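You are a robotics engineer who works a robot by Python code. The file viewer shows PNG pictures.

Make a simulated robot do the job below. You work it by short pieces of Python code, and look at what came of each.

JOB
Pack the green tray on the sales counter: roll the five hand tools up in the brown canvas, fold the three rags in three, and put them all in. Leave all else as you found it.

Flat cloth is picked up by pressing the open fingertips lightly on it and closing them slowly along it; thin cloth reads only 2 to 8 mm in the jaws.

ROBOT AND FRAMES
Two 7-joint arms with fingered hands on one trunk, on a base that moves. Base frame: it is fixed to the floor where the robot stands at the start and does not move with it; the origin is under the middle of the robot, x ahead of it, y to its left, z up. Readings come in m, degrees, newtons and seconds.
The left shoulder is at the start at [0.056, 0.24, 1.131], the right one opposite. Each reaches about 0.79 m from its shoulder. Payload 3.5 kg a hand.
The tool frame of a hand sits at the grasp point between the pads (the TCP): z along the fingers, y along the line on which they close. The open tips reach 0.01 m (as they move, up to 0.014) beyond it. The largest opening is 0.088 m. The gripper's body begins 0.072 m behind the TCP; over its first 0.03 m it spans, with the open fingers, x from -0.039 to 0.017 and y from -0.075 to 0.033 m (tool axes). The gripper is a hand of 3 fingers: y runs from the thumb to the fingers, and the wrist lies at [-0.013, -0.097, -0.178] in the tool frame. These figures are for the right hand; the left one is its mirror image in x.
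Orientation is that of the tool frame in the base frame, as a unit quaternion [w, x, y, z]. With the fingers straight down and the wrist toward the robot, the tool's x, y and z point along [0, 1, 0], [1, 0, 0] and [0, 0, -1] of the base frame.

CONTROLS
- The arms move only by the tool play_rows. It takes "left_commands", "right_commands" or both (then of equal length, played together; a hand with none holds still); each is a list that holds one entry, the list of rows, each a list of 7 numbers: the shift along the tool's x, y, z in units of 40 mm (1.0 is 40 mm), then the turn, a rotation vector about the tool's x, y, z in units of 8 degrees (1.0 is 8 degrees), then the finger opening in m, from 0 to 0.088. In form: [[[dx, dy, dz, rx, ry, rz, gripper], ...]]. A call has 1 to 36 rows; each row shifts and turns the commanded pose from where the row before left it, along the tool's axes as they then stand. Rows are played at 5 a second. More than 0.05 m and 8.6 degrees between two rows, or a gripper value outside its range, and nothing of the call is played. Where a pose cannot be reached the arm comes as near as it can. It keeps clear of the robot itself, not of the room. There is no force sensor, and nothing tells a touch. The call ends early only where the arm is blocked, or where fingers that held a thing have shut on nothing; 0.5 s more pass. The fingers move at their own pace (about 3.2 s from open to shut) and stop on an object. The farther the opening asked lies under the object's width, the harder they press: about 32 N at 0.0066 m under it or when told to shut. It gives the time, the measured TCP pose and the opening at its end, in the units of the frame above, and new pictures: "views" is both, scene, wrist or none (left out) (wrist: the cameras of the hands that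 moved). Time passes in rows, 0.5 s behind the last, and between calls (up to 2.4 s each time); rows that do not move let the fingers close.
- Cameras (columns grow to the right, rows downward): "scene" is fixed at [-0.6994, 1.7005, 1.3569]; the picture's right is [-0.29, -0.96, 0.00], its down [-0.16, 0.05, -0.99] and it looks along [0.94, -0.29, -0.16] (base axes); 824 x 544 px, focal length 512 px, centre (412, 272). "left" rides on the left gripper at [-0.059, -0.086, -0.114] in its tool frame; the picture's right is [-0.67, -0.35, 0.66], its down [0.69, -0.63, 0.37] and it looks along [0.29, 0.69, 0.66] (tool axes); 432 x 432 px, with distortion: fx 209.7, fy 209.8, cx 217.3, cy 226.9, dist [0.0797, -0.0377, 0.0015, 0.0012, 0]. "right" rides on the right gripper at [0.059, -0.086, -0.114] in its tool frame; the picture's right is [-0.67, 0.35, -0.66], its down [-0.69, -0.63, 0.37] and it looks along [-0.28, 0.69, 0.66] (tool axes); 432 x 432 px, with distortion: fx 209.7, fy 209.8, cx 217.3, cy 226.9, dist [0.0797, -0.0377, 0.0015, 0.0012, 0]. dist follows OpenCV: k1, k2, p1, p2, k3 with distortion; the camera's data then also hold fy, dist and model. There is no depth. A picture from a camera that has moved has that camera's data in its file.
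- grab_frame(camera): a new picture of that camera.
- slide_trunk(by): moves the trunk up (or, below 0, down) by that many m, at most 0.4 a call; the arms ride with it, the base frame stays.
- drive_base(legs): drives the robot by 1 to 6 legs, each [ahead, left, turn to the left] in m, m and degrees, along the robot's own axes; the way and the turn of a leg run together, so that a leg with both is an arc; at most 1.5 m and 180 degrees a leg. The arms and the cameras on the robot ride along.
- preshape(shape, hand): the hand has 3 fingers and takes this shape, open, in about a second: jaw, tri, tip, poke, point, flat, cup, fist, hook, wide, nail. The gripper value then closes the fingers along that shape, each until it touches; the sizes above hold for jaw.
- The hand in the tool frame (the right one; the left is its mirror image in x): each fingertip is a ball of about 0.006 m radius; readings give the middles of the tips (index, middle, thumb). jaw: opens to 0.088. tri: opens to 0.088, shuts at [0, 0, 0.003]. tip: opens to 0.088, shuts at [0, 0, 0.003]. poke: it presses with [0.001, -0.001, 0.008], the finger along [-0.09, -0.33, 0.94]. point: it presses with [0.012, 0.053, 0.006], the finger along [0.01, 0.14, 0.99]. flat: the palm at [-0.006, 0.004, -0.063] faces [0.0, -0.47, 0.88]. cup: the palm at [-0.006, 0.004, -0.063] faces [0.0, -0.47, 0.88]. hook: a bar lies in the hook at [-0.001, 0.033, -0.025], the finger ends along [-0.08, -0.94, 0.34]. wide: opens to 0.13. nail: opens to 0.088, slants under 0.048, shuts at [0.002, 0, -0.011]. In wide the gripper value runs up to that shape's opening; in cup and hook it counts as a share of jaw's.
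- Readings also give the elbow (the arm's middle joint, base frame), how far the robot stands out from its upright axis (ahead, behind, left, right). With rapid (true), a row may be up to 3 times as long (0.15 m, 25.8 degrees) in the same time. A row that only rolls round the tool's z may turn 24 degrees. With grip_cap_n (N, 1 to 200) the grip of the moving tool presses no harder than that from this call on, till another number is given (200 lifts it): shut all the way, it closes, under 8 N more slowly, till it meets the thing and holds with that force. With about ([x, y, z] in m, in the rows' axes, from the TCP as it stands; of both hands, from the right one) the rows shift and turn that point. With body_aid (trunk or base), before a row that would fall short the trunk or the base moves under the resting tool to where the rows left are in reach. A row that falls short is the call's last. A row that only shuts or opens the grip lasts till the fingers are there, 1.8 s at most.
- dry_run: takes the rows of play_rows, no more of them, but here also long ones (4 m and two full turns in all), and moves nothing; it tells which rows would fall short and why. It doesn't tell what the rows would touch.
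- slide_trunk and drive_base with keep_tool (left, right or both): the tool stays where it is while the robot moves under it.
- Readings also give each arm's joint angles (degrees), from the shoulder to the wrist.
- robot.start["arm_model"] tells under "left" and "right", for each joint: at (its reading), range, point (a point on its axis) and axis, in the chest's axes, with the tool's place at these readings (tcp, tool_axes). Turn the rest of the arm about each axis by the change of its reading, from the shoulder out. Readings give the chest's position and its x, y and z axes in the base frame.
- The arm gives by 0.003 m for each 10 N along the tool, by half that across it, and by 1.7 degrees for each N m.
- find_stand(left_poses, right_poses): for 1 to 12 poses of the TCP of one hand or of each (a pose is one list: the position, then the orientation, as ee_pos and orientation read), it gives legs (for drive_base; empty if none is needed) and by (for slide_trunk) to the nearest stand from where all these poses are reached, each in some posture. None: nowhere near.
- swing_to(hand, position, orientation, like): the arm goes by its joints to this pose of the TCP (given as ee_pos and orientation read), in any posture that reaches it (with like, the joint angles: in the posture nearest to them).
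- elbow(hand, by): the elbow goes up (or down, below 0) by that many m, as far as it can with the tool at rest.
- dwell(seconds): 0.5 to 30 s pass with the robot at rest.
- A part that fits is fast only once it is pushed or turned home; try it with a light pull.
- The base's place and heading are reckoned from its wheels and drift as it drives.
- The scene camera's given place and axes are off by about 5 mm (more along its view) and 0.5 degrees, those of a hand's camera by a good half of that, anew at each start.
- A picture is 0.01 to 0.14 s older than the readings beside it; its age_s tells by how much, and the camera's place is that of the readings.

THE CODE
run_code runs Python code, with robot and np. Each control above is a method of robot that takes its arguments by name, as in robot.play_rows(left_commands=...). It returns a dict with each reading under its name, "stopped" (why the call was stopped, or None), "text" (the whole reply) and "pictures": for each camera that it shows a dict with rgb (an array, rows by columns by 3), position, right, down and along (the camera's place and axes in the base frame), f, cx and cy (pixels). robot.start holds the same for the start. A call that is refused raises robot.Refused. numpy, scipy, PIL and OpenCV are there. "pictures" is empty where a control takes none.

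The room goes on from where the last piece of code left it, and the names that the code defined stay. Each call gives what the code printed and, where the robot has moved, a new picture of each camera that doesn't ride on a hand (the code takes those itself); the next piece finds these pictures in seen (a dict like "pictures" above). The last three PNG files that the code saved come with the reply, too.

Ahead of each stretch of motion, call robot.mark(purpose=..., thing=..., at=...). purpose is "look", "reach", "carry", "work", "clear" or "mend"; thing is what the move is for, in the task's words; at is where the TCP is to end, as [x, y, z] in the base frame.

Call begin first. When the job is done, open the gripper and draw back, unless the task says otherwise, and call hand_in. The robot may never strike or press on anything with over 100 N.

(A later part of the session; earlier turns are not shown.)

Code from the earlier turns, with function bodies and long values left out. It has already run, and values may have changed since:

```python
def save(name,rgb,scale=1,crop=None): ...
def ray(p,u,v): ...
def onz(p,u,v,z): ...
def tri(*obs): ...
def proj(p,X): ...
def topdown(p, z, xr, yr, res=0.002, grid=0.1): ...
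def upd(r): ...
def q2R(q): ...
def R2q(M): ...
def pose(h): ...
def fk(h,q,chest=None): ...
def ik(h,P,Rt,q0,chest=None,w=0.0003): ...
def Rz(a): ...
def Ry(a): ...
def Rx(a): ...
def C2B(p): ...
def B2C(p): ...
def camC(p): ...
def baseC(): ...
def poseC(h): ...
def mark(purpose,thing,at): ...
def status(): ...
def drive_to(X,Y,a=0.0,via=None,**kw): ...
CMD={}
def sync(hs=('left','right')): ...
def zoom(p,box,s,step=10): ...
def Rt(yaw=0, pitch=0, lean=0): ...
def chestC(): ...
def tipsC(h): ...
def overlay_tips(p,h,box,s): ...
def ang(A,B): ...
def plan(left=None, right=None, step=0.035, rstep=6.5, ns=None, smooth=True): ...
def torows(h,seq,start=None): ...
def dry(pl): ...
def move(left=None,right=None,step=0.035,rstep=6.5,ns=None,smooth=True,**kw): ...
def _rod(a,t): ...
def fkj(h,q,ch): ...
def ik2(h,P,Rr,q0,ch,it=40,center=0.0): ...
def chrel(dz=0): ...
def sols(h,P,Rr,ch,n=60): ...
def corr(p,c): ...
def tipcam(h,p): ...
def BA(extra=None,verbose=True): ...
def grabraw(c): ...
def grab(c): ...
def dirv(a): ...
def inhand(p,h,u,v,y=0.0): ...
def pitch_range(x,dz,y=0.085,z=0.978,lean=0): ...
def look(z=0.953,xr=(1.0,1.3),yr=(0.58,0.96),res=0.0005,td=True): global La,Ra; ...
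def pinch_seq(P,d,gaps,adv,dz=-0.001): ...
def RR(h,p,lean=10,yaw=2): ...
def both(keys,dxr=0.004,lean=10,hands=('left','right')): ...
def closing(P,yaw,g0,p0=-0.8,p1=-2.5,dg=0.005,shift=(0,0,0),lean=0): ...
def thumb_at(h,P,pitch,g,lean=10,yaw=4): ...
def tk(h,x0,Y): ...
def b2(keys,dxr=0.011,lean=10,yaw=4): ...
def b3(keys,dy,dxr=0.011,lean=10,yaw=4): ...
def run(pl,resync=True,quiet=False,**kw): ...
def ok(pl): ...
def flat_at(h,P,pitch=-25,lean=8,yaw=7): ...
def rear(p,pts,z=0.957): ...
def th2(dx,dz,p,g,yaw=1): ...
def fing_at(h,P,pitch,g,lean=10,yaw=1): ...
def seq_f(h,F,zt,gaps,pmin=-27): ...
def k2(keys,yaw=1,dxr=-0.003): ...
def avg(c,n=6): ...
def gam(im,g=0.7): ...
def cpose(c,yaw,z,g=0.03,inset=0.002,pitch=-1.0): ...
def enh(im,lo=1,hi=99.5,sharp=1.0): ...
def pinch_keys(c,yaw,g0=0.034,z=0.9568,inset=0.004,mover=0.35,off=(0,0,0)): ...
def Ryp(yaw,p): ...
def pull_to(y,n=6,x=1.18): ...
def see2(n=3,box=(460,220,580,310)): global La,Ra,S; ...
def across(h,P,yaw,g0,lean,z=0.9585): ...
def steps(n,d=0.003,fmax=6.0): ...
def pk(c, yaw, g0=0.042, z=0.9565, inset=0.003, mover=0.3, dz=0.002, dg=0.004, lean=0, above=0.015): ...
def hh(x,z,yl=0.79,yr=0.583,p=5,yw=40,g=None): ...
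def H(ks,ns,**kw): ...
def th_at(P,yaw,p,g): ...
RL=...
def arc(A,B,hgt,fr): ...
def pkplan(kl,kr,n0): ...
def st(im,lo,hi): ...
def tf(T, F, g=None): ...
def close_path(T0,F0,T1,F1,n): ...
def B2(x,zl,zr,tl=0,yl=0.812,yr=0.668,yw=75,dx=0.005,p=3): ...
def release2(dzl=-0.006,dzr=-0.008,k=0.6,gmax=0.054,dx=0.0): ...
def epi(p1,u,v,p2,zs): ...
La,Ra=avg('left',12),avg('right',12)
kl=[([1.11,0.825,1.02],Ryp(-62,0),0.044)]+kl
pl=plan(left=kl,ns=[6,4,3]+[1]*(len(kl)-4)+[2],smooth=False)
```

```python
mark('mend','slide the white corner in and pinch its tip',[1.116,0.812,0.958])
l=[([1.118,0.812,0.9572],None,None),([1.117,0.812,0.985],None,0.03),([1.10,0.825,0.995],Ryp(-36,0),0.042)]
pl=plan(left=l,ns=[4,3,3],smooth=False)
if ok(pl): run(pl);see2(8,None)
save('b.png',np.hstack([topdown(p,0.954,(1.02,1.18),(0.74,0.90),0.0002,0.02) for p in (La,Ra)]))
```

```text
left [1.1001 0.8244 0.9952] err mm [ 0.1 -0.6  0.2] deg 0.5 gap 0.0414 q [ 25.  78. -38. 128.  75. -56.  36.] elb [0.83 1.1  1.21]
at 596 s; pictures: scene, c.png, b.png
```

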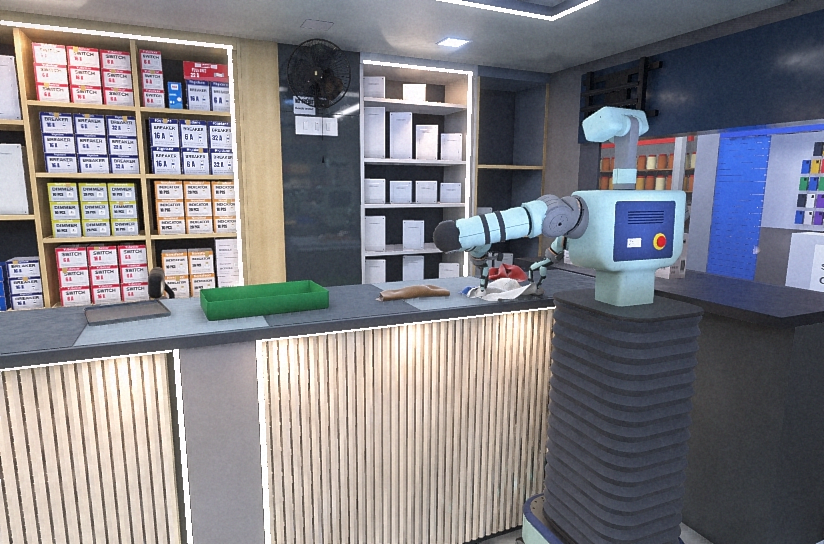

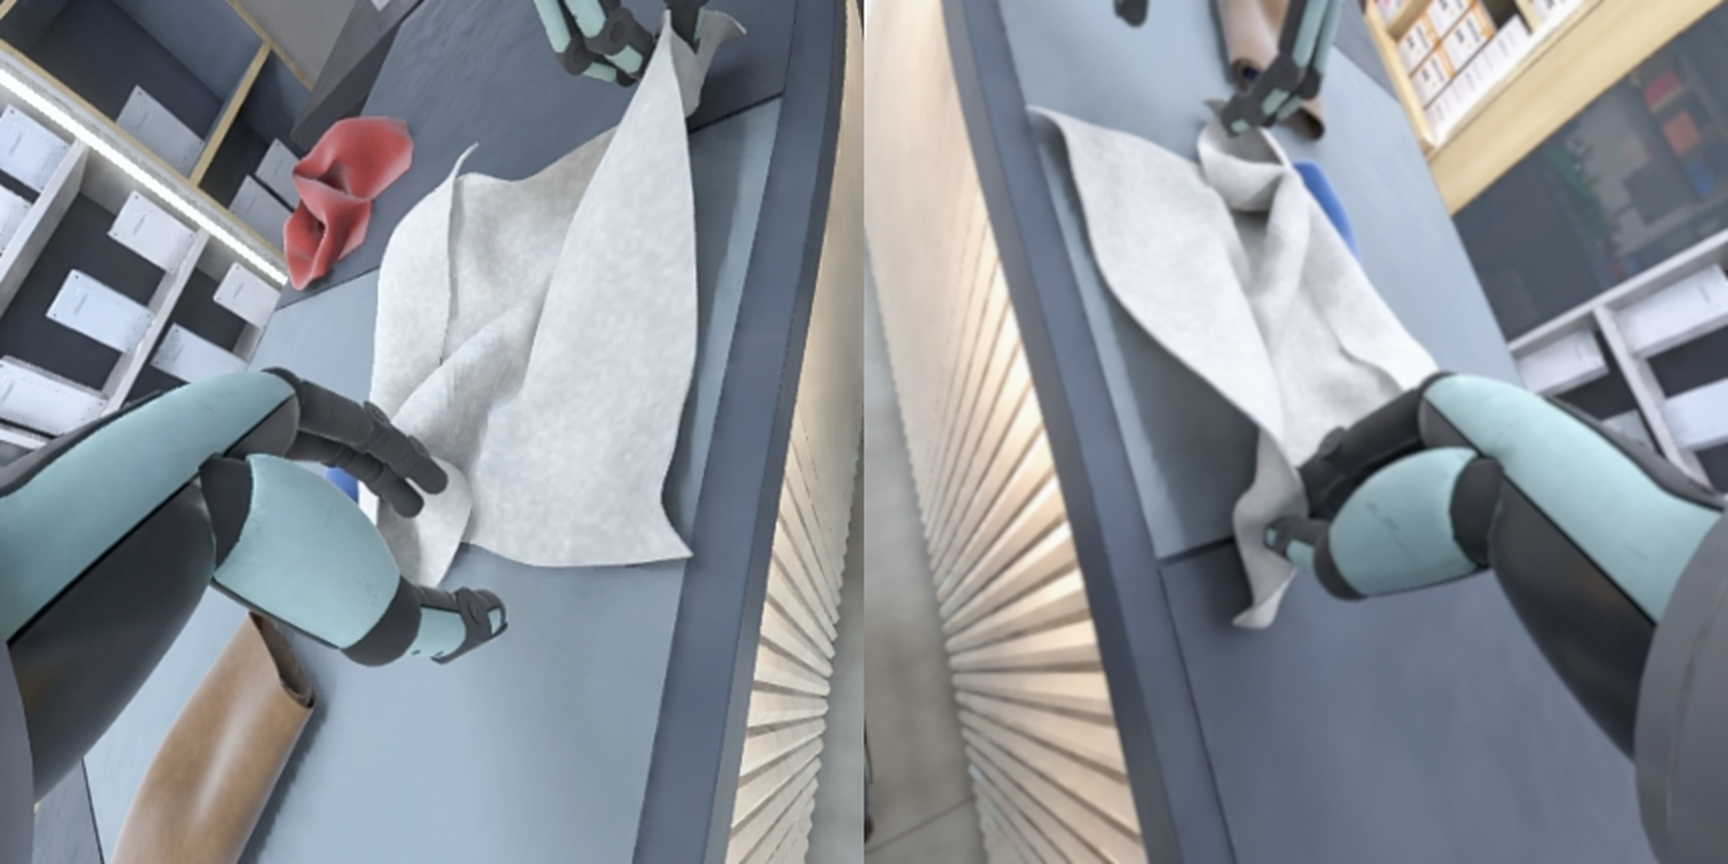

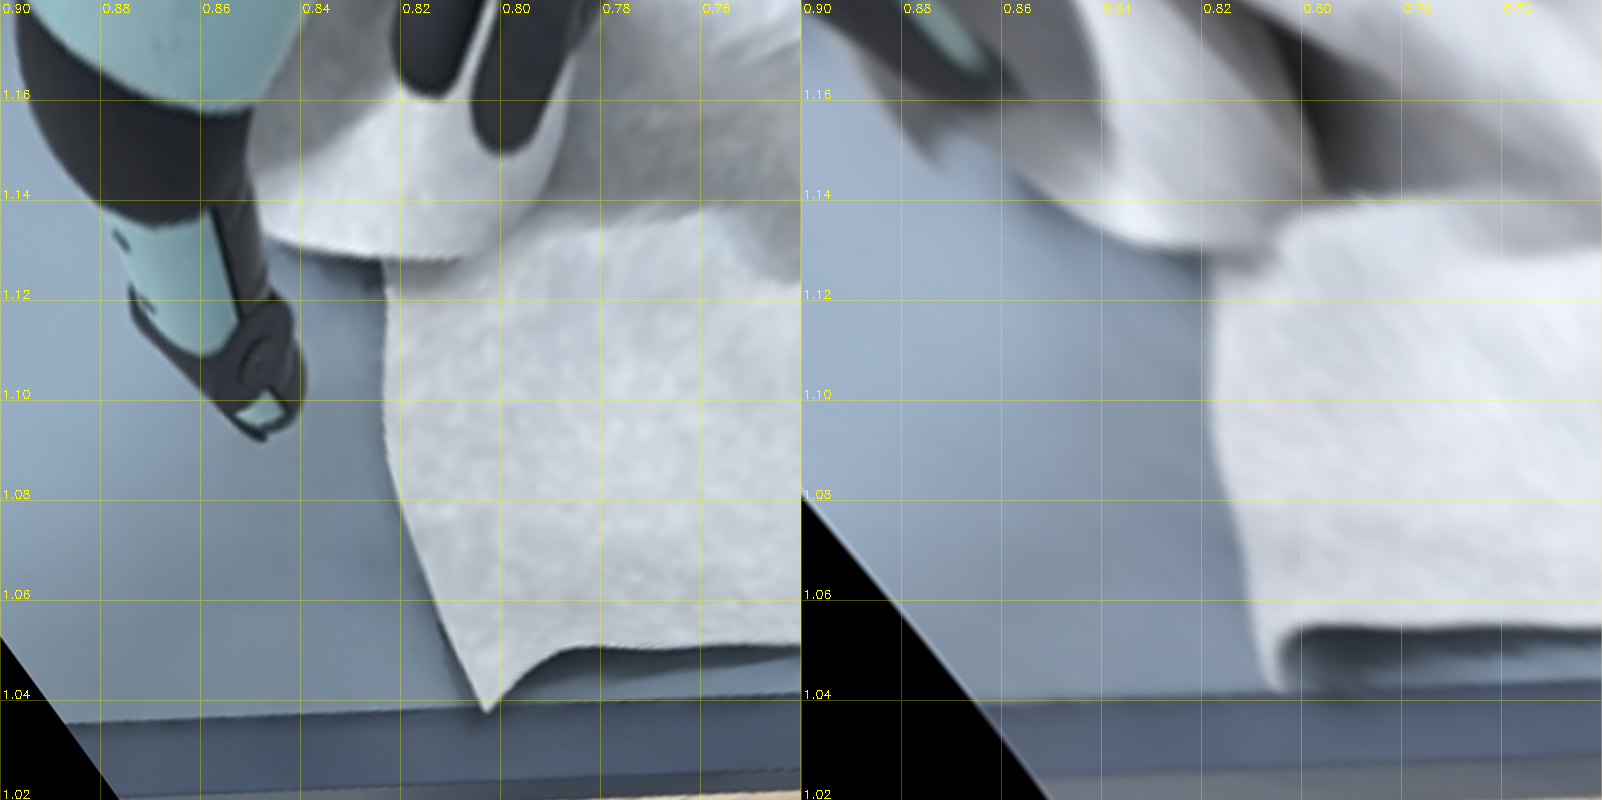

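```python
kl=pk((1.056,0.809),-78,g0=0.056,inset=0.0,mover=0.42,above=0.025)
print(kl[1][0],kl[-2][0])
pl=plan(left=kl,ns=[7,3]+[1]*(len(kl)-3)+[2],smooth=False)
if ok(pl):
    run(pl,grip_cap_n=18);see2(3,None)
```

```text
[1.0631 0.7757 0.9565] [1.0666 0.7593 0.9565]
left [1.067  0.7581 0.959 ] err mm [ 0.5 -1.2  2.5] deg 0.2 gap 0.0069 q [ 29.  68. -45. 120. 104. -56. -23.] elb [0.86 1.07 1.17]
at 601 s; pictures: scene, c.png
```

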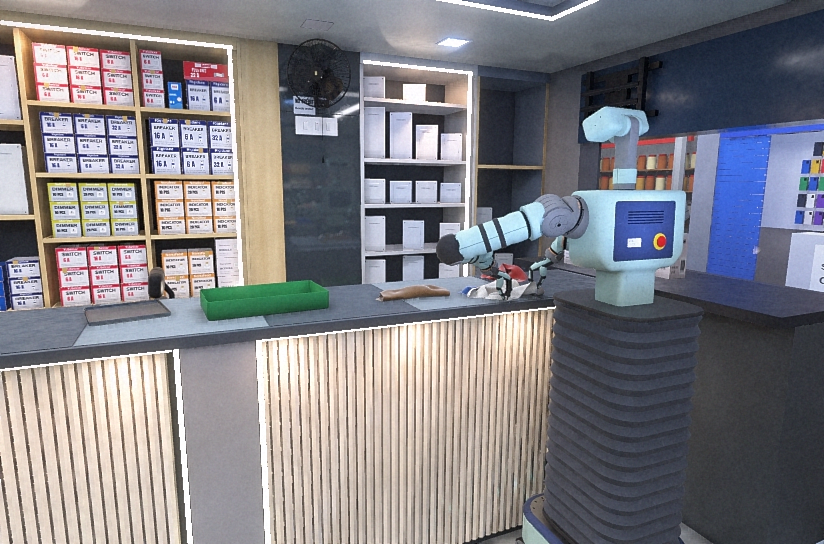

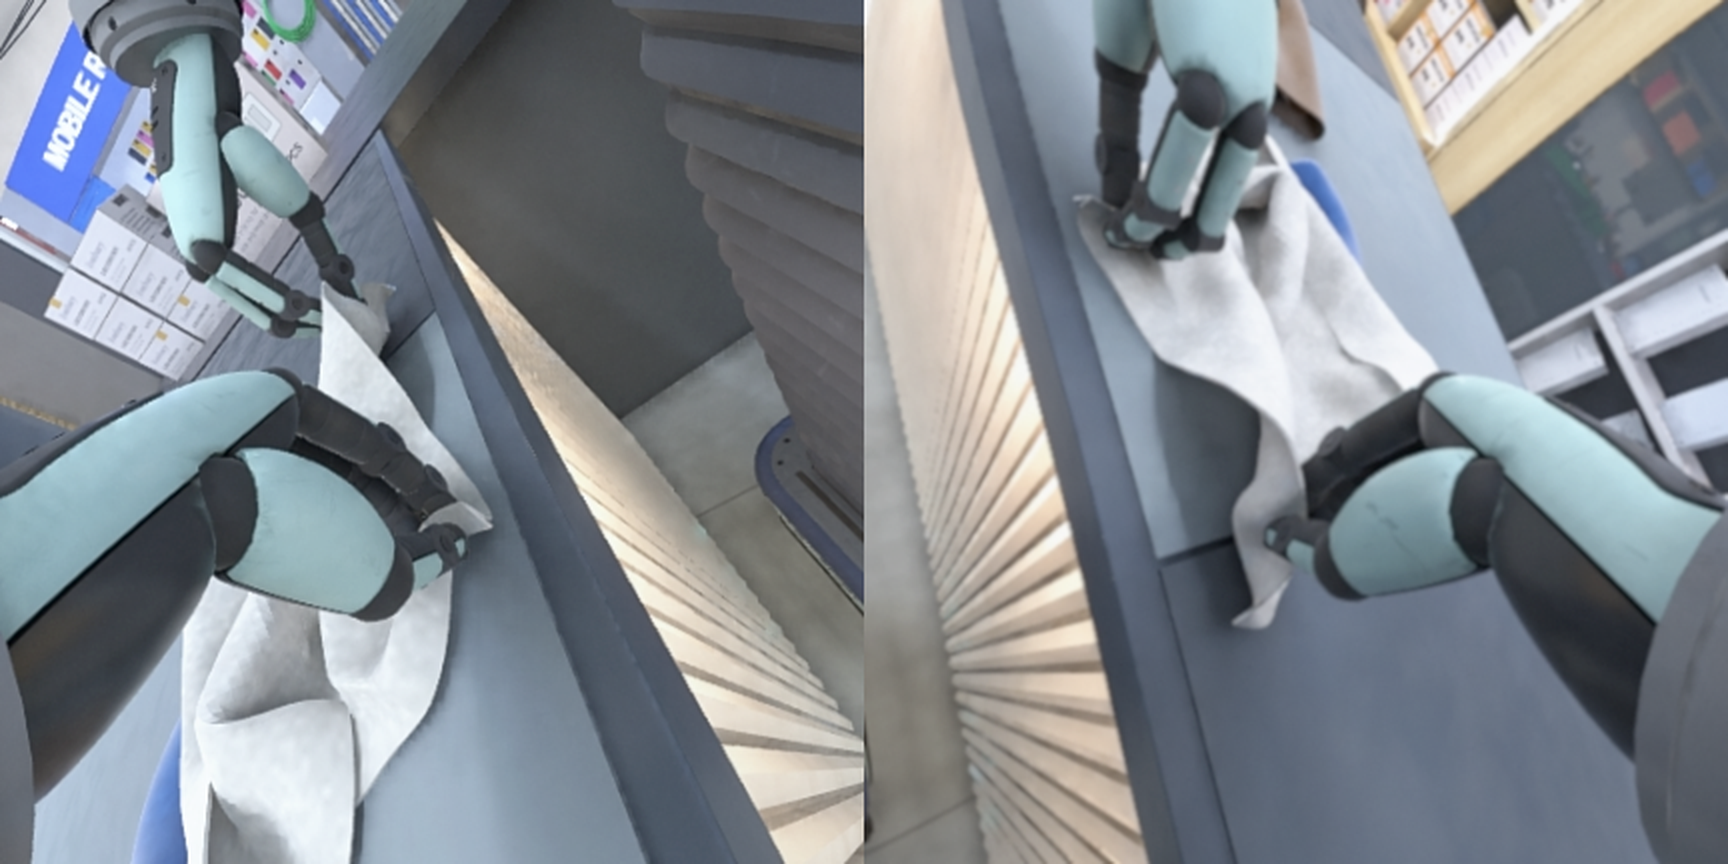

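```python
mark('work','fold the white rag in three',[1.17,0.785,1.17])
P=CMD['left'][0].copy()
l=[(P+[0.003,0.003,0.025],None,None),([1.115,0.778,1.08],Ryp(-76,0),None),([1.17,0.785,1.17],Ryp(-75,3),None)]
r=[([1.082,0.608,0.995],None,None),([1.12,0.618,1.075],Ryp(38,2),None),([1.17,0.625,1.14],Ryp(42,3),None)]
pl=plan(left=l,right=r,ns=[3,5,5])
if ok(pl): run(pl);see2(4,(450,200,570,310))
```

```text
left [1.1702 0.7845 1.1706] err mm [ 0.2 -0.5  0.6] deg 0.2 gap 0.0018 q [ 66.  71. -46. 102. 135. -88.  -5.] elb [0.94 1.05 1.29]
right [1.1692 0.6254 1.1409] err mm [-0.8  0.4  0.9] deg 0.2 gap 0.0018 q [100.  38. -81. 103.  94. -68.  70.] elb [1.05 0.28 1.36]
at 605 s; pictures: scene, c.png, a.png
```

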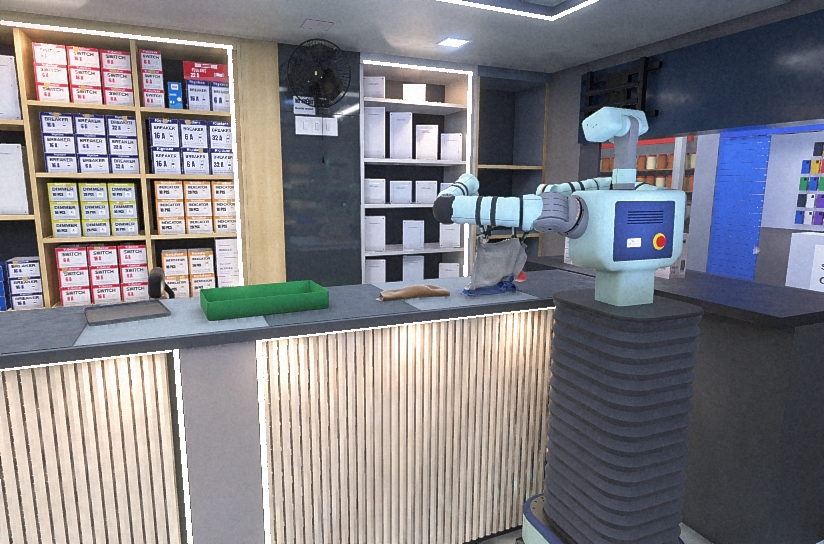

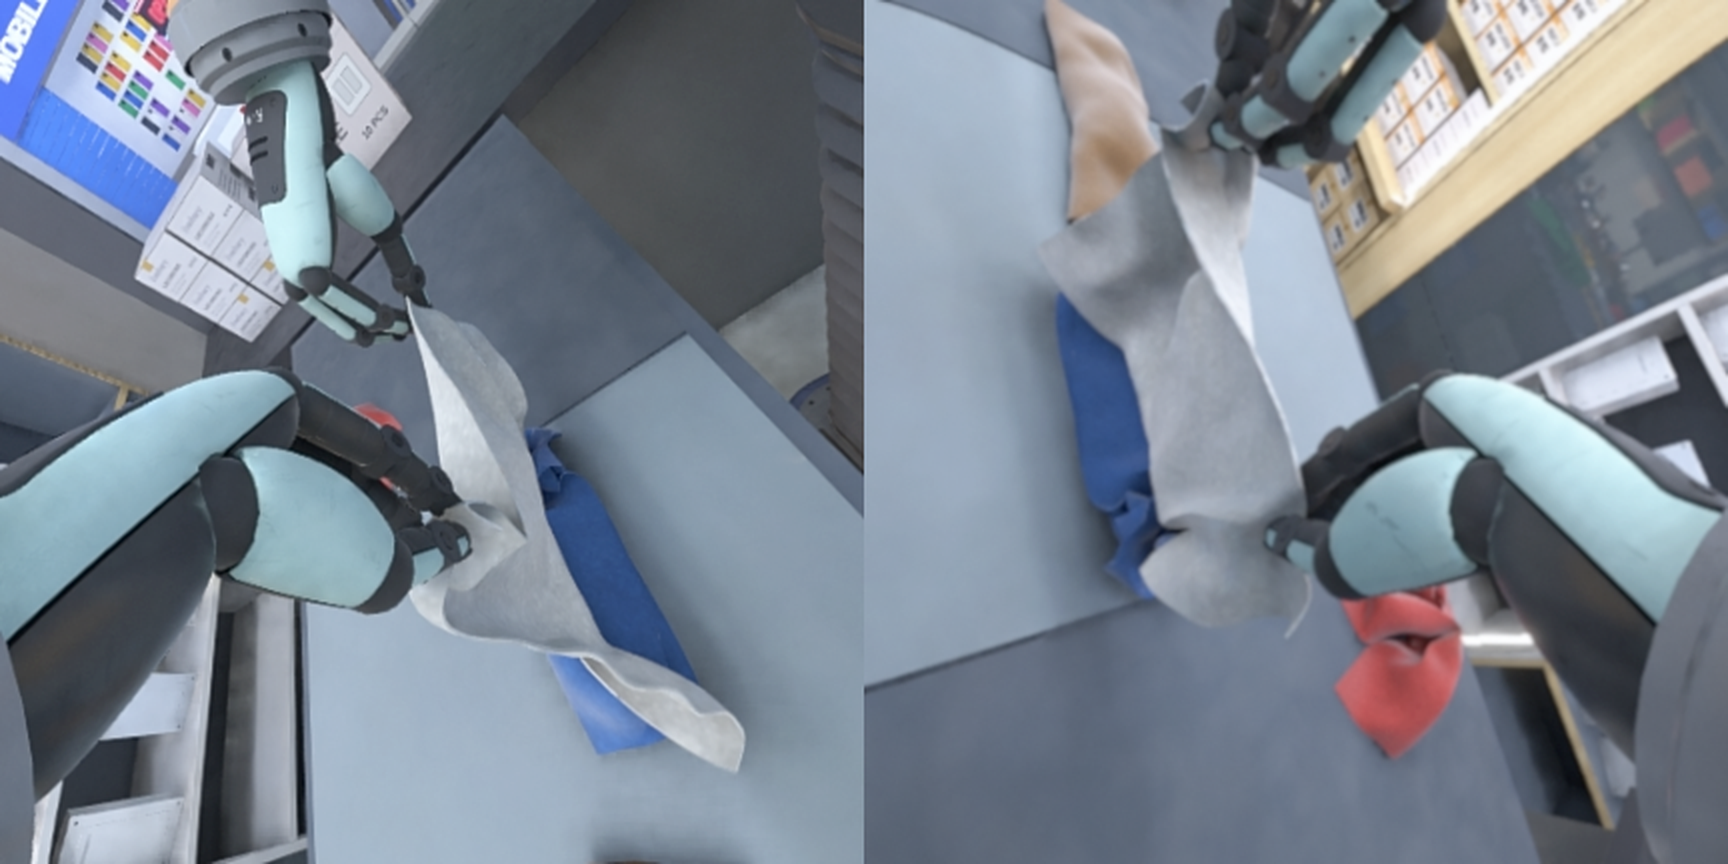

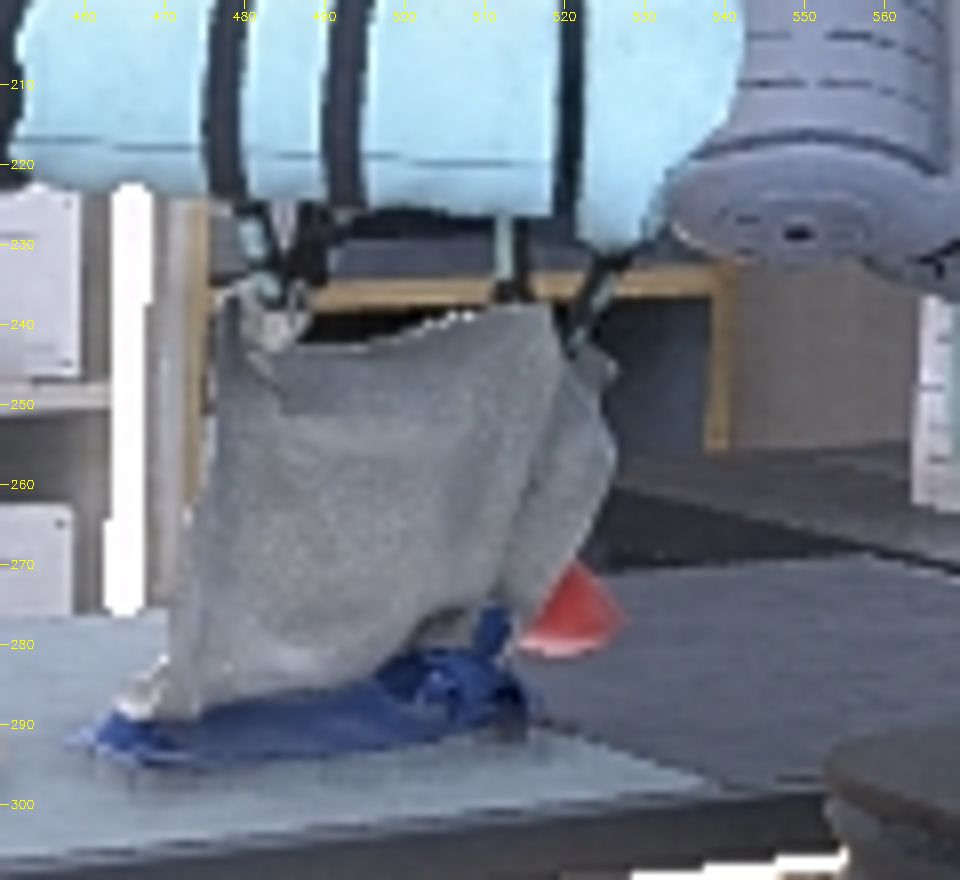

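```python
def W2k(xl,zl,xr,zr,tl=0,yl=0.785,yr=0.625): return (([xl,yl,zl],RL(-75,tl,3),None),([xr,yr,zr],RL(42,tl,3),None))
ks=[W2k(1.225,1.203,1.22,1.162,-4,yl=0.783),W2k(1.275,1.203,1.262,1.16,-9,yl=0.783),W2k(1.28,1.185,1.265,1.152,-9)]
H(ks,[3,3,2]);see2(4,(450,200,570,310))
```

```text
left [1.2802 0.7845 1.1853] err mm [ 0.2 -0.5  0.3] deg 0.2 gap 0.0015 q [ 73.  57. -46.  78. 128. -90. -17.] elb [0.99 0.99 1.28]
right [1.2641 0.6254 1.1523] err mm [-0.9  0.4  0.3] deg 0.1 gap 0.0018 q [ 97.  34. -79.  86.  89. -64.  55.] elb [1.06 0.3  1.34]
at 608 s; pictures: scene, c.png, a.png
```

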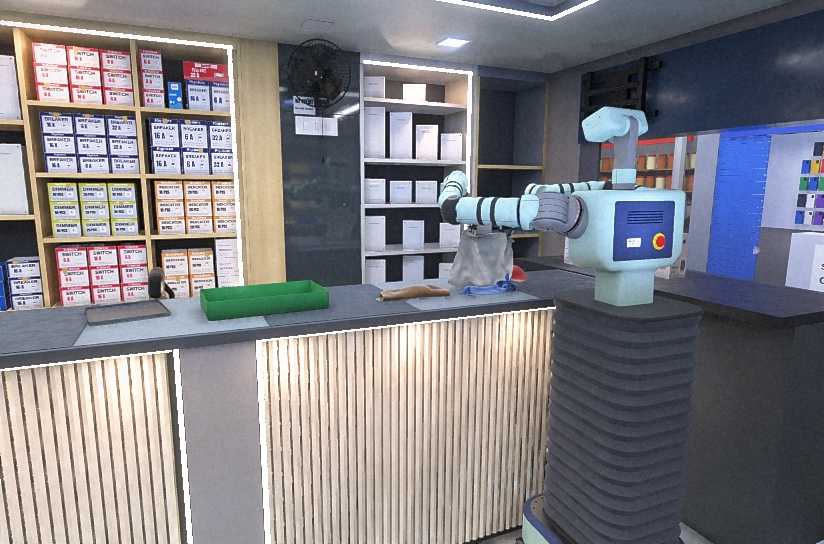

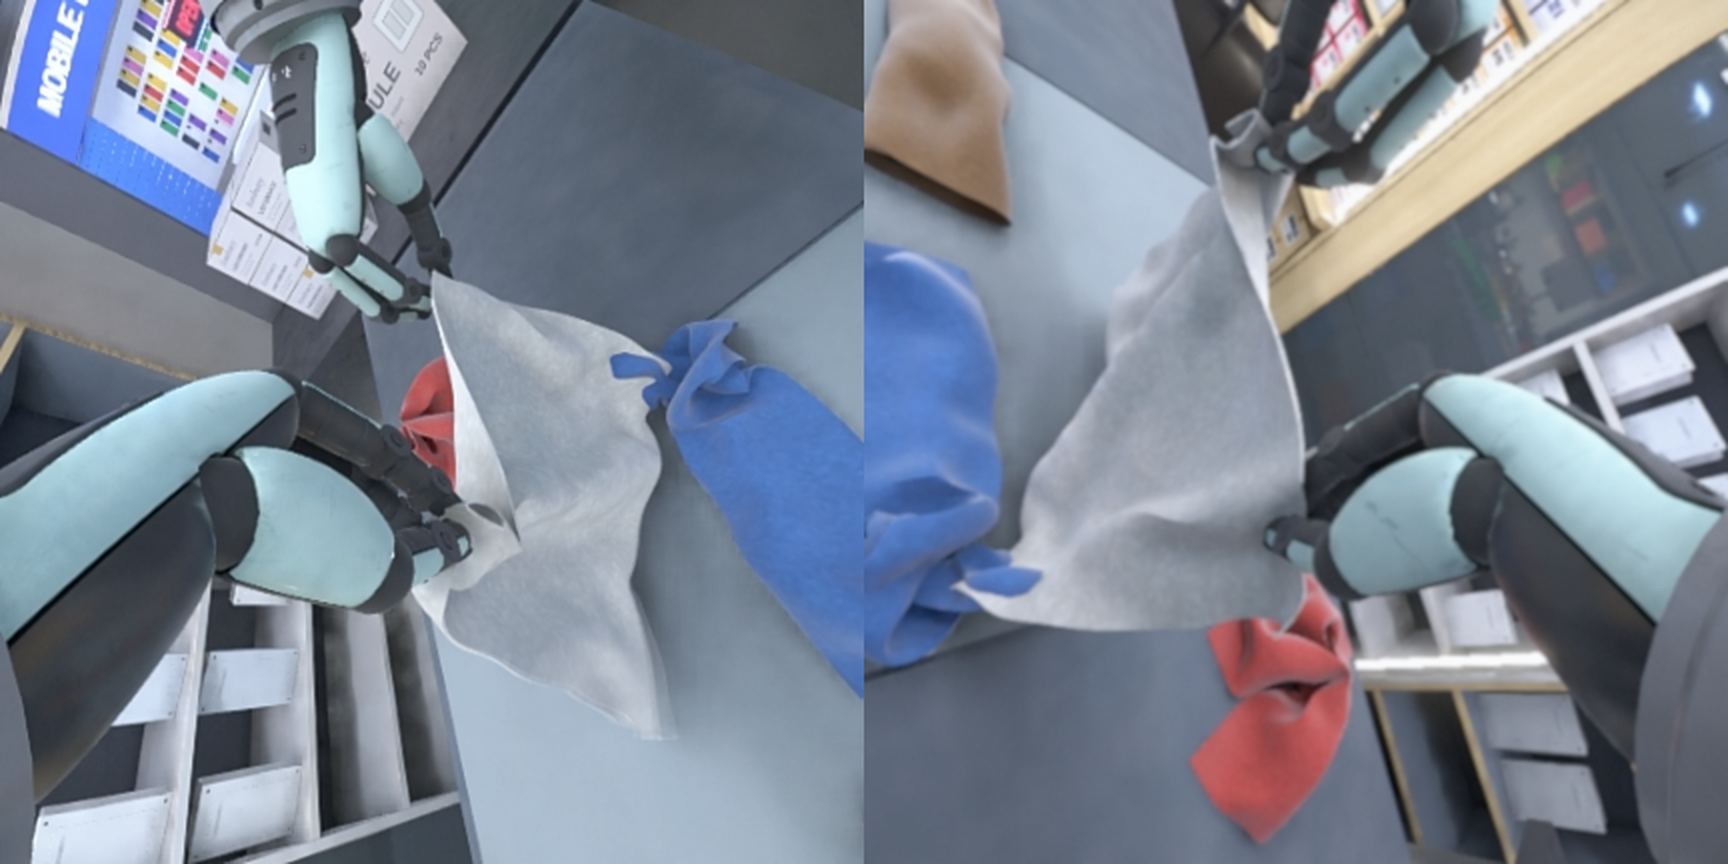

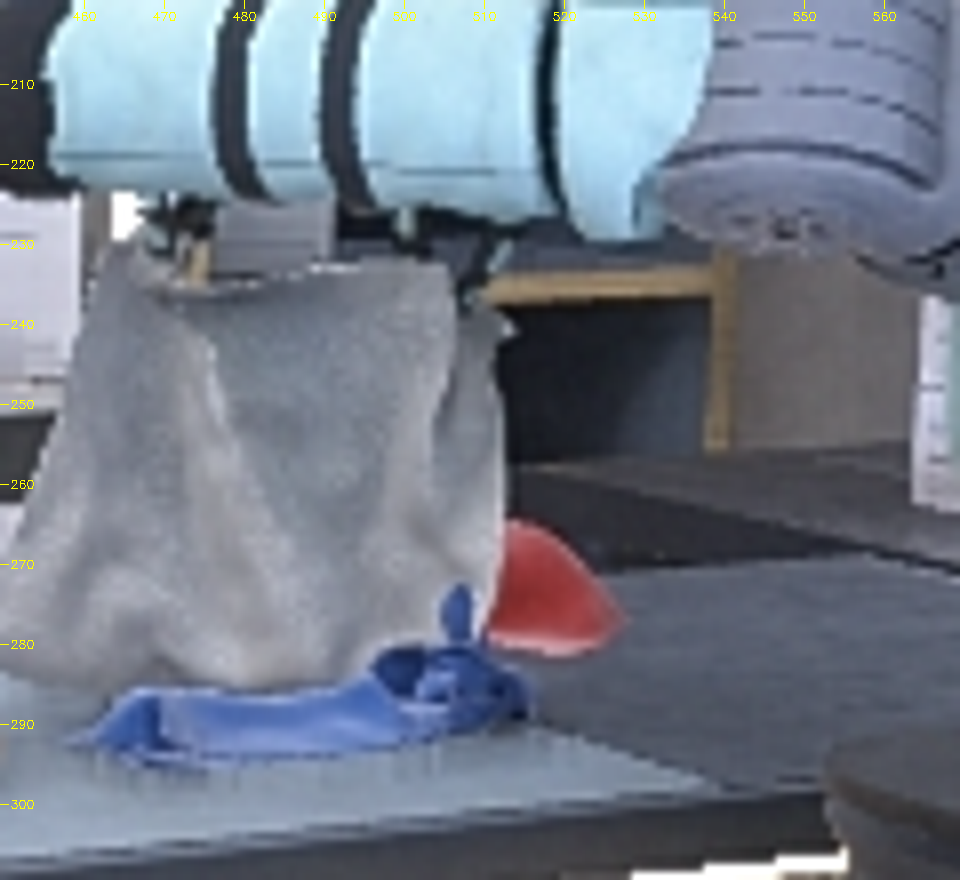

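```python
import inspect
status()
see2(3,(1.05,1.45,0.5,0.95)) if False else None
```

```text
t 607.0 stopped None baseC [0.7177 0.5719 0.35  ] chest [0.7022 0.572  1.2709] trunk [-0.346, 0.109] out [0.59, 0.25, 0.5, 0.34]
  left [1.2802 0.7845 1.1853] y [ 0.26 -0.96 -0.01] z [ 0.14  0.05 -0.99] gap 0.0015 [73.4, 57.4, -45.6, 77.9, 128.2, -90.4, -17.3] elb [0.993 0.995 1.281]
  right [1.2641 0.6254 1.1523] y [0.74 0.67 0.06] z [ 0.12 -0.04 -0.99] gap 0.0018 [97.2, 34.0, -79.4, 85.6, 88.6, -64.1, 54.7] elb [1.056 0.295 1.34 ]
at 608 s; pictures: none, as the robot has not moved
```

```python
see2(3,(460,200,600,320))
```

```text
at 608 s; pictures: c.png, a.png
```

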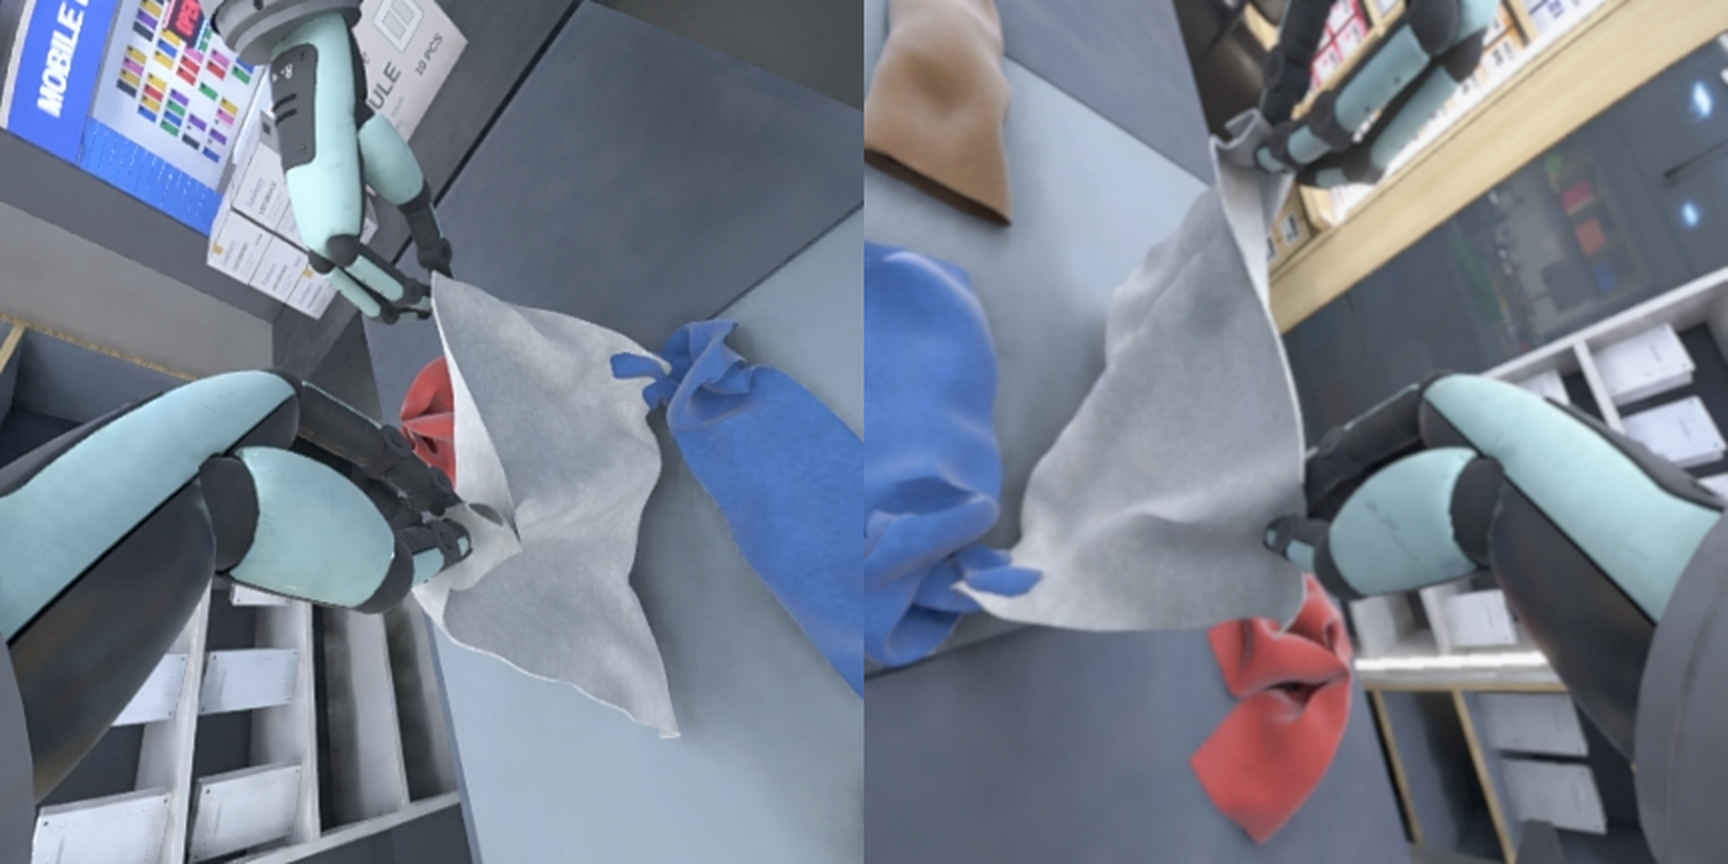

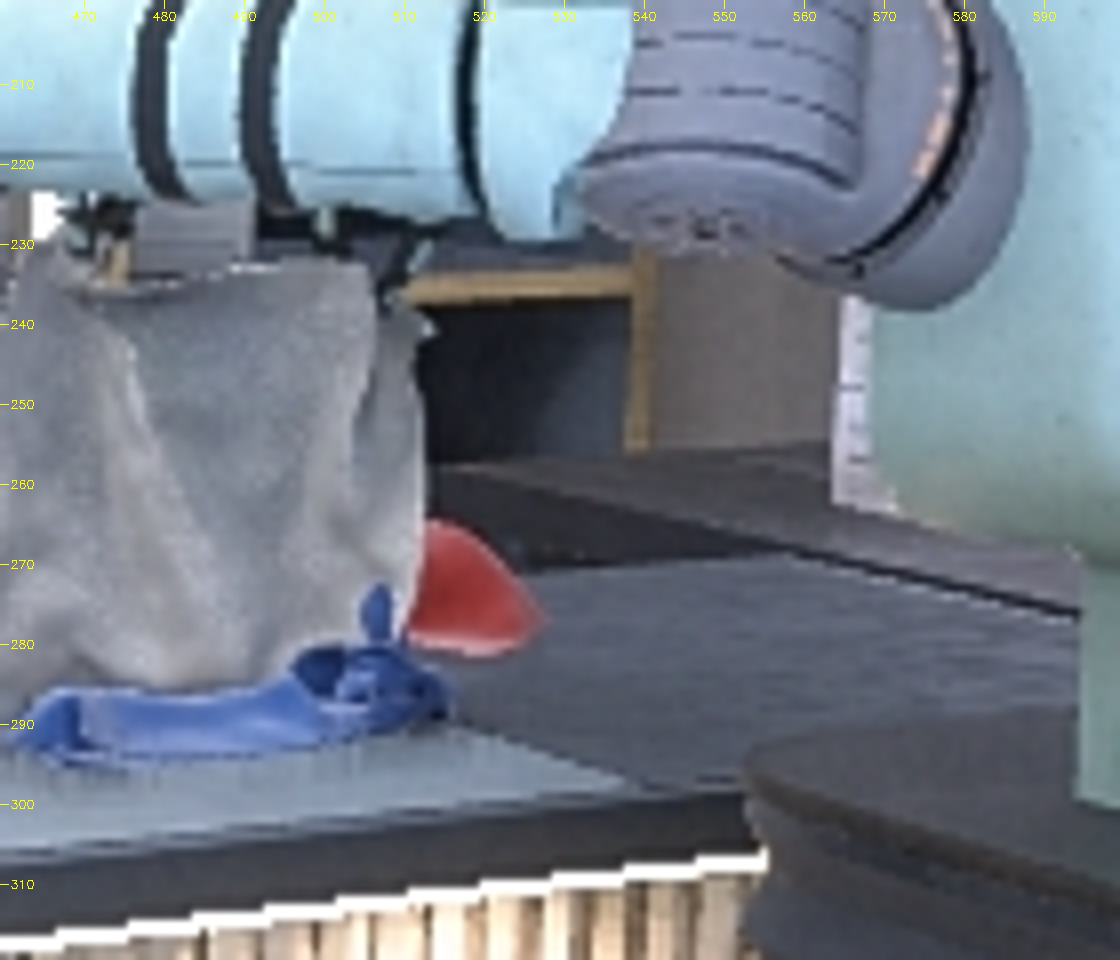

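```python
mark('work','white rag: lay the first third',[1.11,0.785,1.10])
r=H([W2k(1.20,1.16,1.20,1.145,-4),W2k(1.11,1.105,1.135,1.125,0)],[4,5])
see2(3,(440,200,580,320))
```

```text
left [1.1097 0.7841 1.1055] err mm [-0.3 -0.9  0.5] deg 0.4 gap 0.0015 q [ 52.  77. -43. 119. 125. -75.  -5.] elb [0.9  1.08 1.26]
right [1.1332 0.6257 1.1254] err mm [-1.8  0.7  0.4] deg 0.2 gap 0.0018 q [100.  39. -83. 110.  90. -69.  79.] elb [1.05 0.27 1.36]
at 610 s; pictures: scene, c.png, a.png
```

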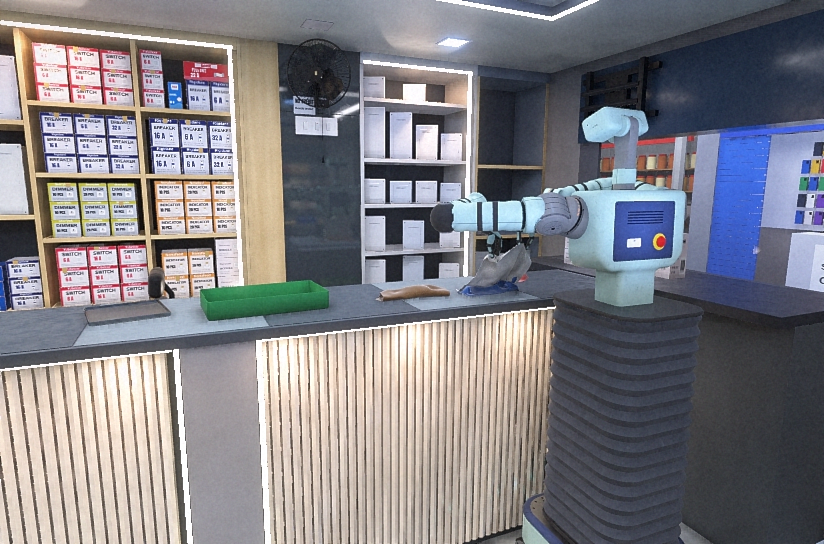

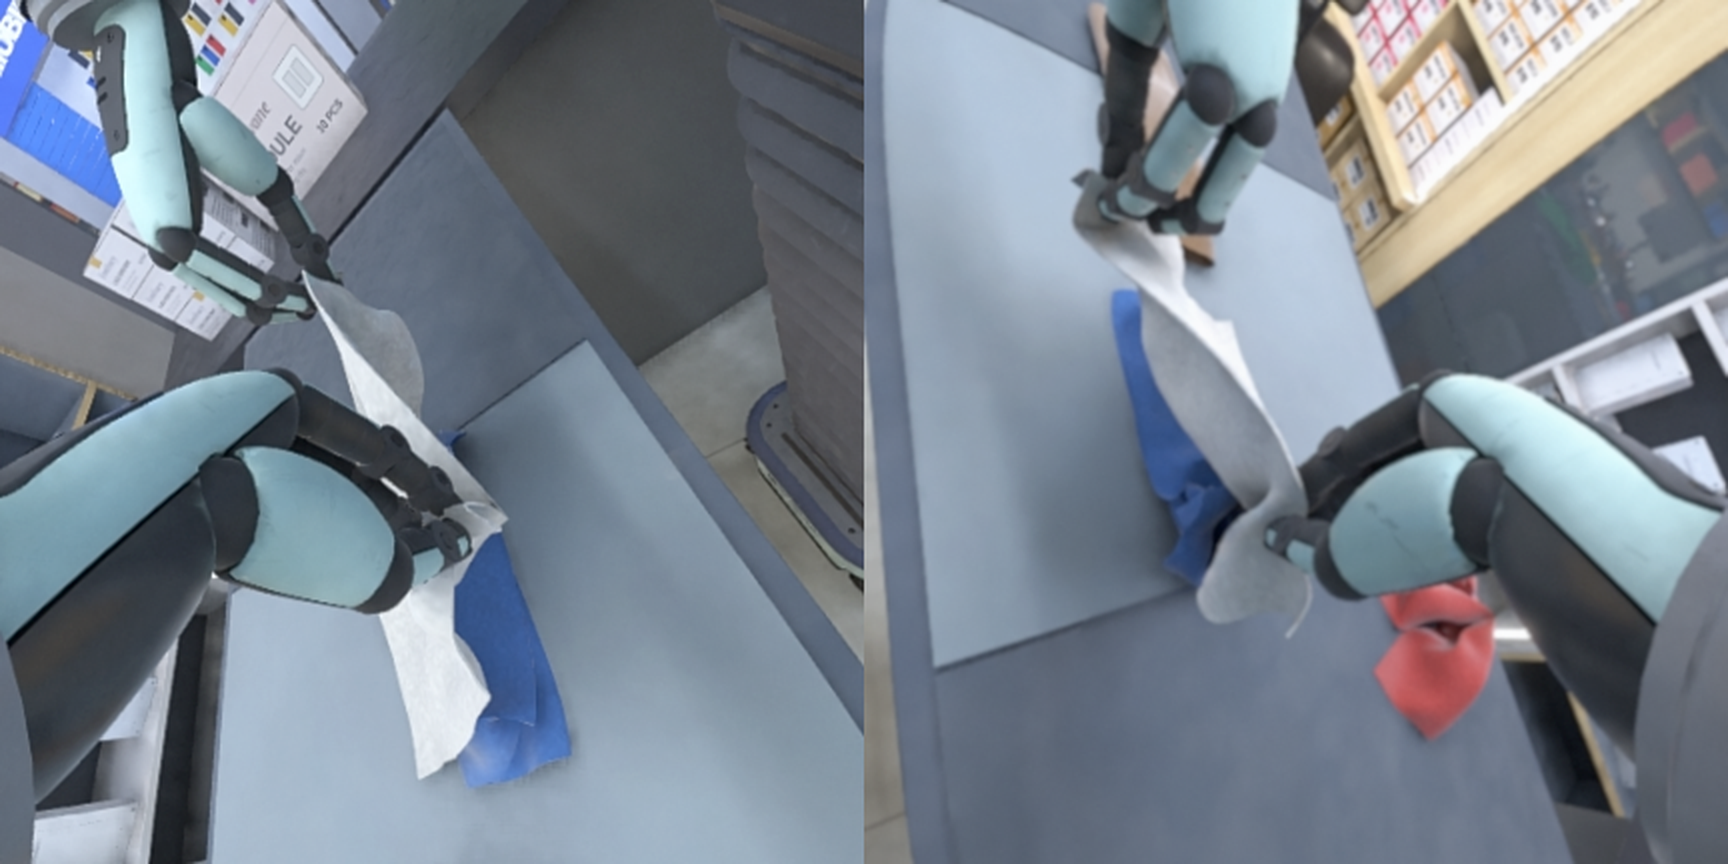

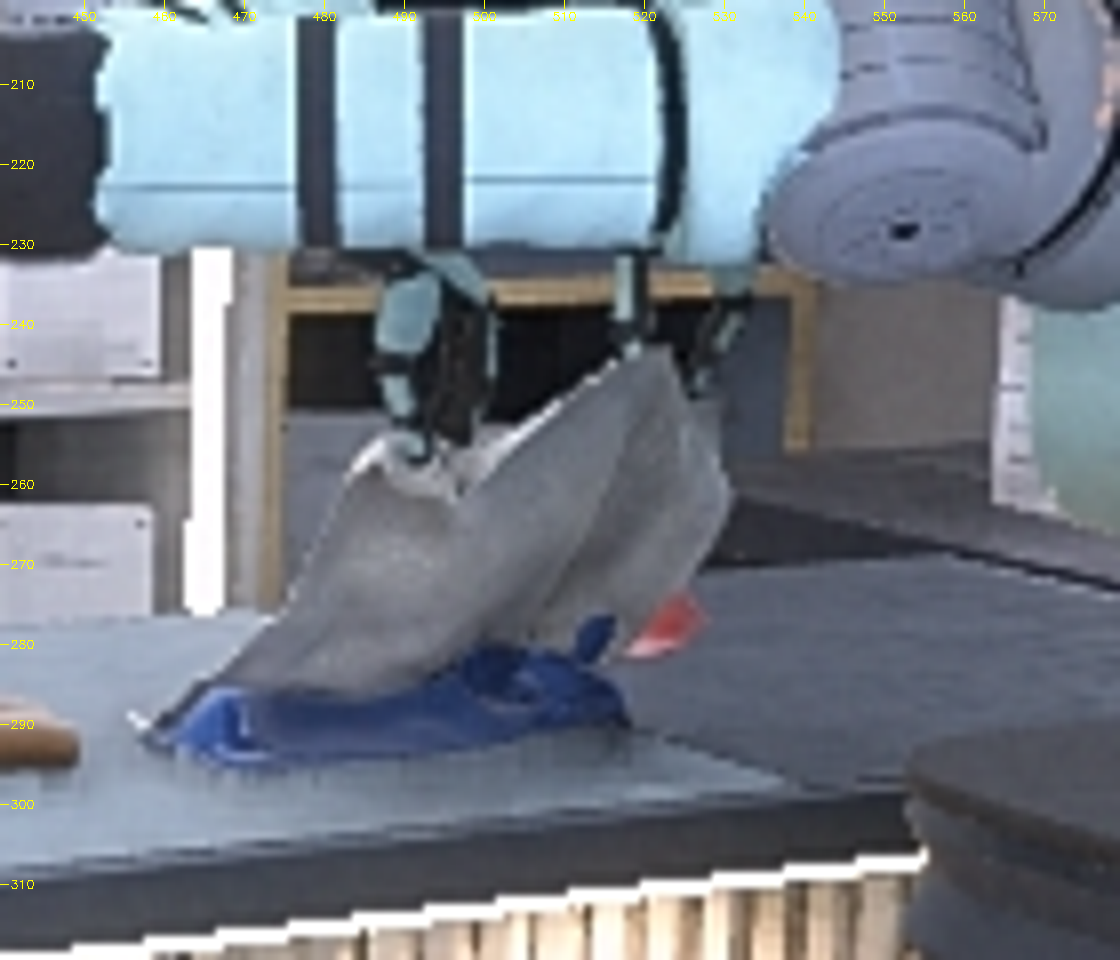

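```python
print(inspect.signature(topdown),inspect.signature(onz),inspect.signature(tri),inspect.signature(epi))
for nm,(u,v) in dict(wcorner=(419,778),blue_nl=(570,755),blue_fl=(472,788),wcontact=(490,697),w2=(455,632)).items():
    print(nm,[np.round(onz(La,u/2,v/2,z),3) for z in (0.955,0.975)])
print('right cam')
for nm,(u,v) in dict(wcorner=(1232,322),blue_nl=(1115,292),wc=(1145,345),wc2=(1190,440),tip=(1288,636),bul=(1200,600)).items():
    print(nm,[np.round(onz(Ra,(u-864)/2,v/2,z),3) for z in (0.955,0.975,1.05)])
a=topdown(La,0.965,(1.05,1.40),(0.5,0.95),0.0006);b=topdown(Ra,0.965,(1.05,1.40),(0.5,0.95),0.0006)
save('b.png',np.hstack([np.array(a),np.array(b)]))
```

```text
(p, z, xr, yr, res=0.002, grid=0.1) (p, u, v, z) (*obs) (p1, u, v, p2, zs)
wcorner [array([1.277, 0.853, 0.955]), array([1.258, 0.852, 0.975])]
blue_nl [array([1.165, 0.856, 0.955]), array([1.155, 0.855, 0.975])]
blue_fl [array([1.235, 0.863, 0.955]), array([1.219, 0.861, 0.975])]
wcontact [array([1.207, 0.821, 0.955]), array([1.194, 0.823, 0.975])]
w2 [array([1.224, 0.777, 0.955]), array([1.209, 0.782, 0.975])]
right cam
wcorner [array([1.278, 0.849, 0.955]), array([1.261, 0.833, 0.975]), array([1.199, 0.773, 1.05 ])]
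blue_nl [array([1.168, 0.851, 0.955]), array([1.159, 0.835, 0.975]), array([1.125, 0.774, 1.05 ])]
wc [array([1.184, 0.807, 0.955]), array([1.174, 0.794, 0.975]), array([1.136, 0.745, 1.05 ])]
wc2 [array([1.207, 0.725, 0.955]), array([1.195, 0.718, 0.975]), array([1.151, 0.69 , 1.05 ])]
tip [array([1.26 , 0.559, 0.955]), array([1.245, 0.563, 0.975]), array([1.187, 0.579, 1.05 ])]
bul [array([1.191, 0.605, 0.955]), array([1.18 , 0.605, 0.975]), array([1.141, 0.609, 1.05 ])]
at 610 s; pictures: b.png
```

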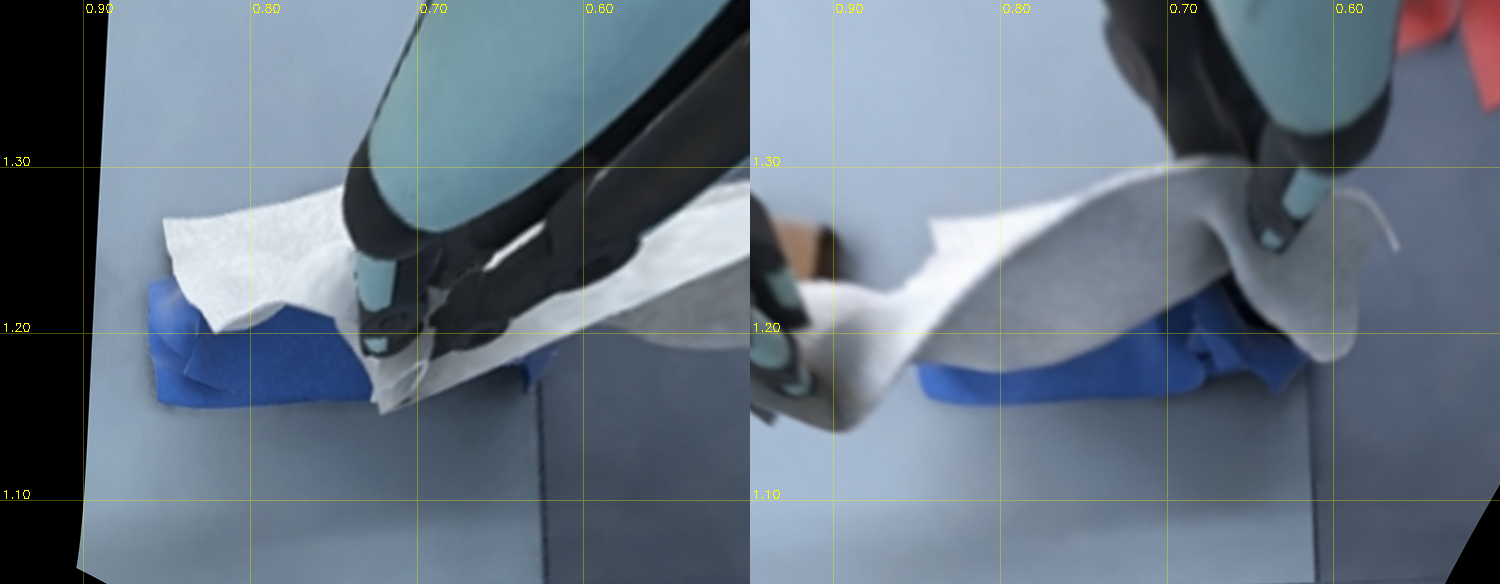

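```python
mark('work','white rag: lay the middle third',[1.226,0.785,1.084])
r=H([W2k(1.08,1.108,1.11,1.125,3),W2k(1.13,1.106,1.15,1.122,0),W2k(1.176,1.103,1.185,1.118,-2),W2k(1.222,1.083,1.225,1.098,-5)],[3,3,3,3])
see2(3,(440,200,580,320))
```

```text
left [1.2219 0.7844 1.0831] err mm [-0.1 -0.6  0.1] deg 0.2 gap 0.0015 q [ 58.  62. -46.  94. 120. -79. -17.] elb [0.95 1.03 1.23]
right [1.2239 0.6254 1.0987] err mm [-1.1  0.4  0.7] deg 0.2 gap 0.0018 q [ 94.  34. -83.  93.  84. -63.  63.] elb [1.06 0.29 1.32]
at 613 s; pictures: scene, c.png, a.png
```

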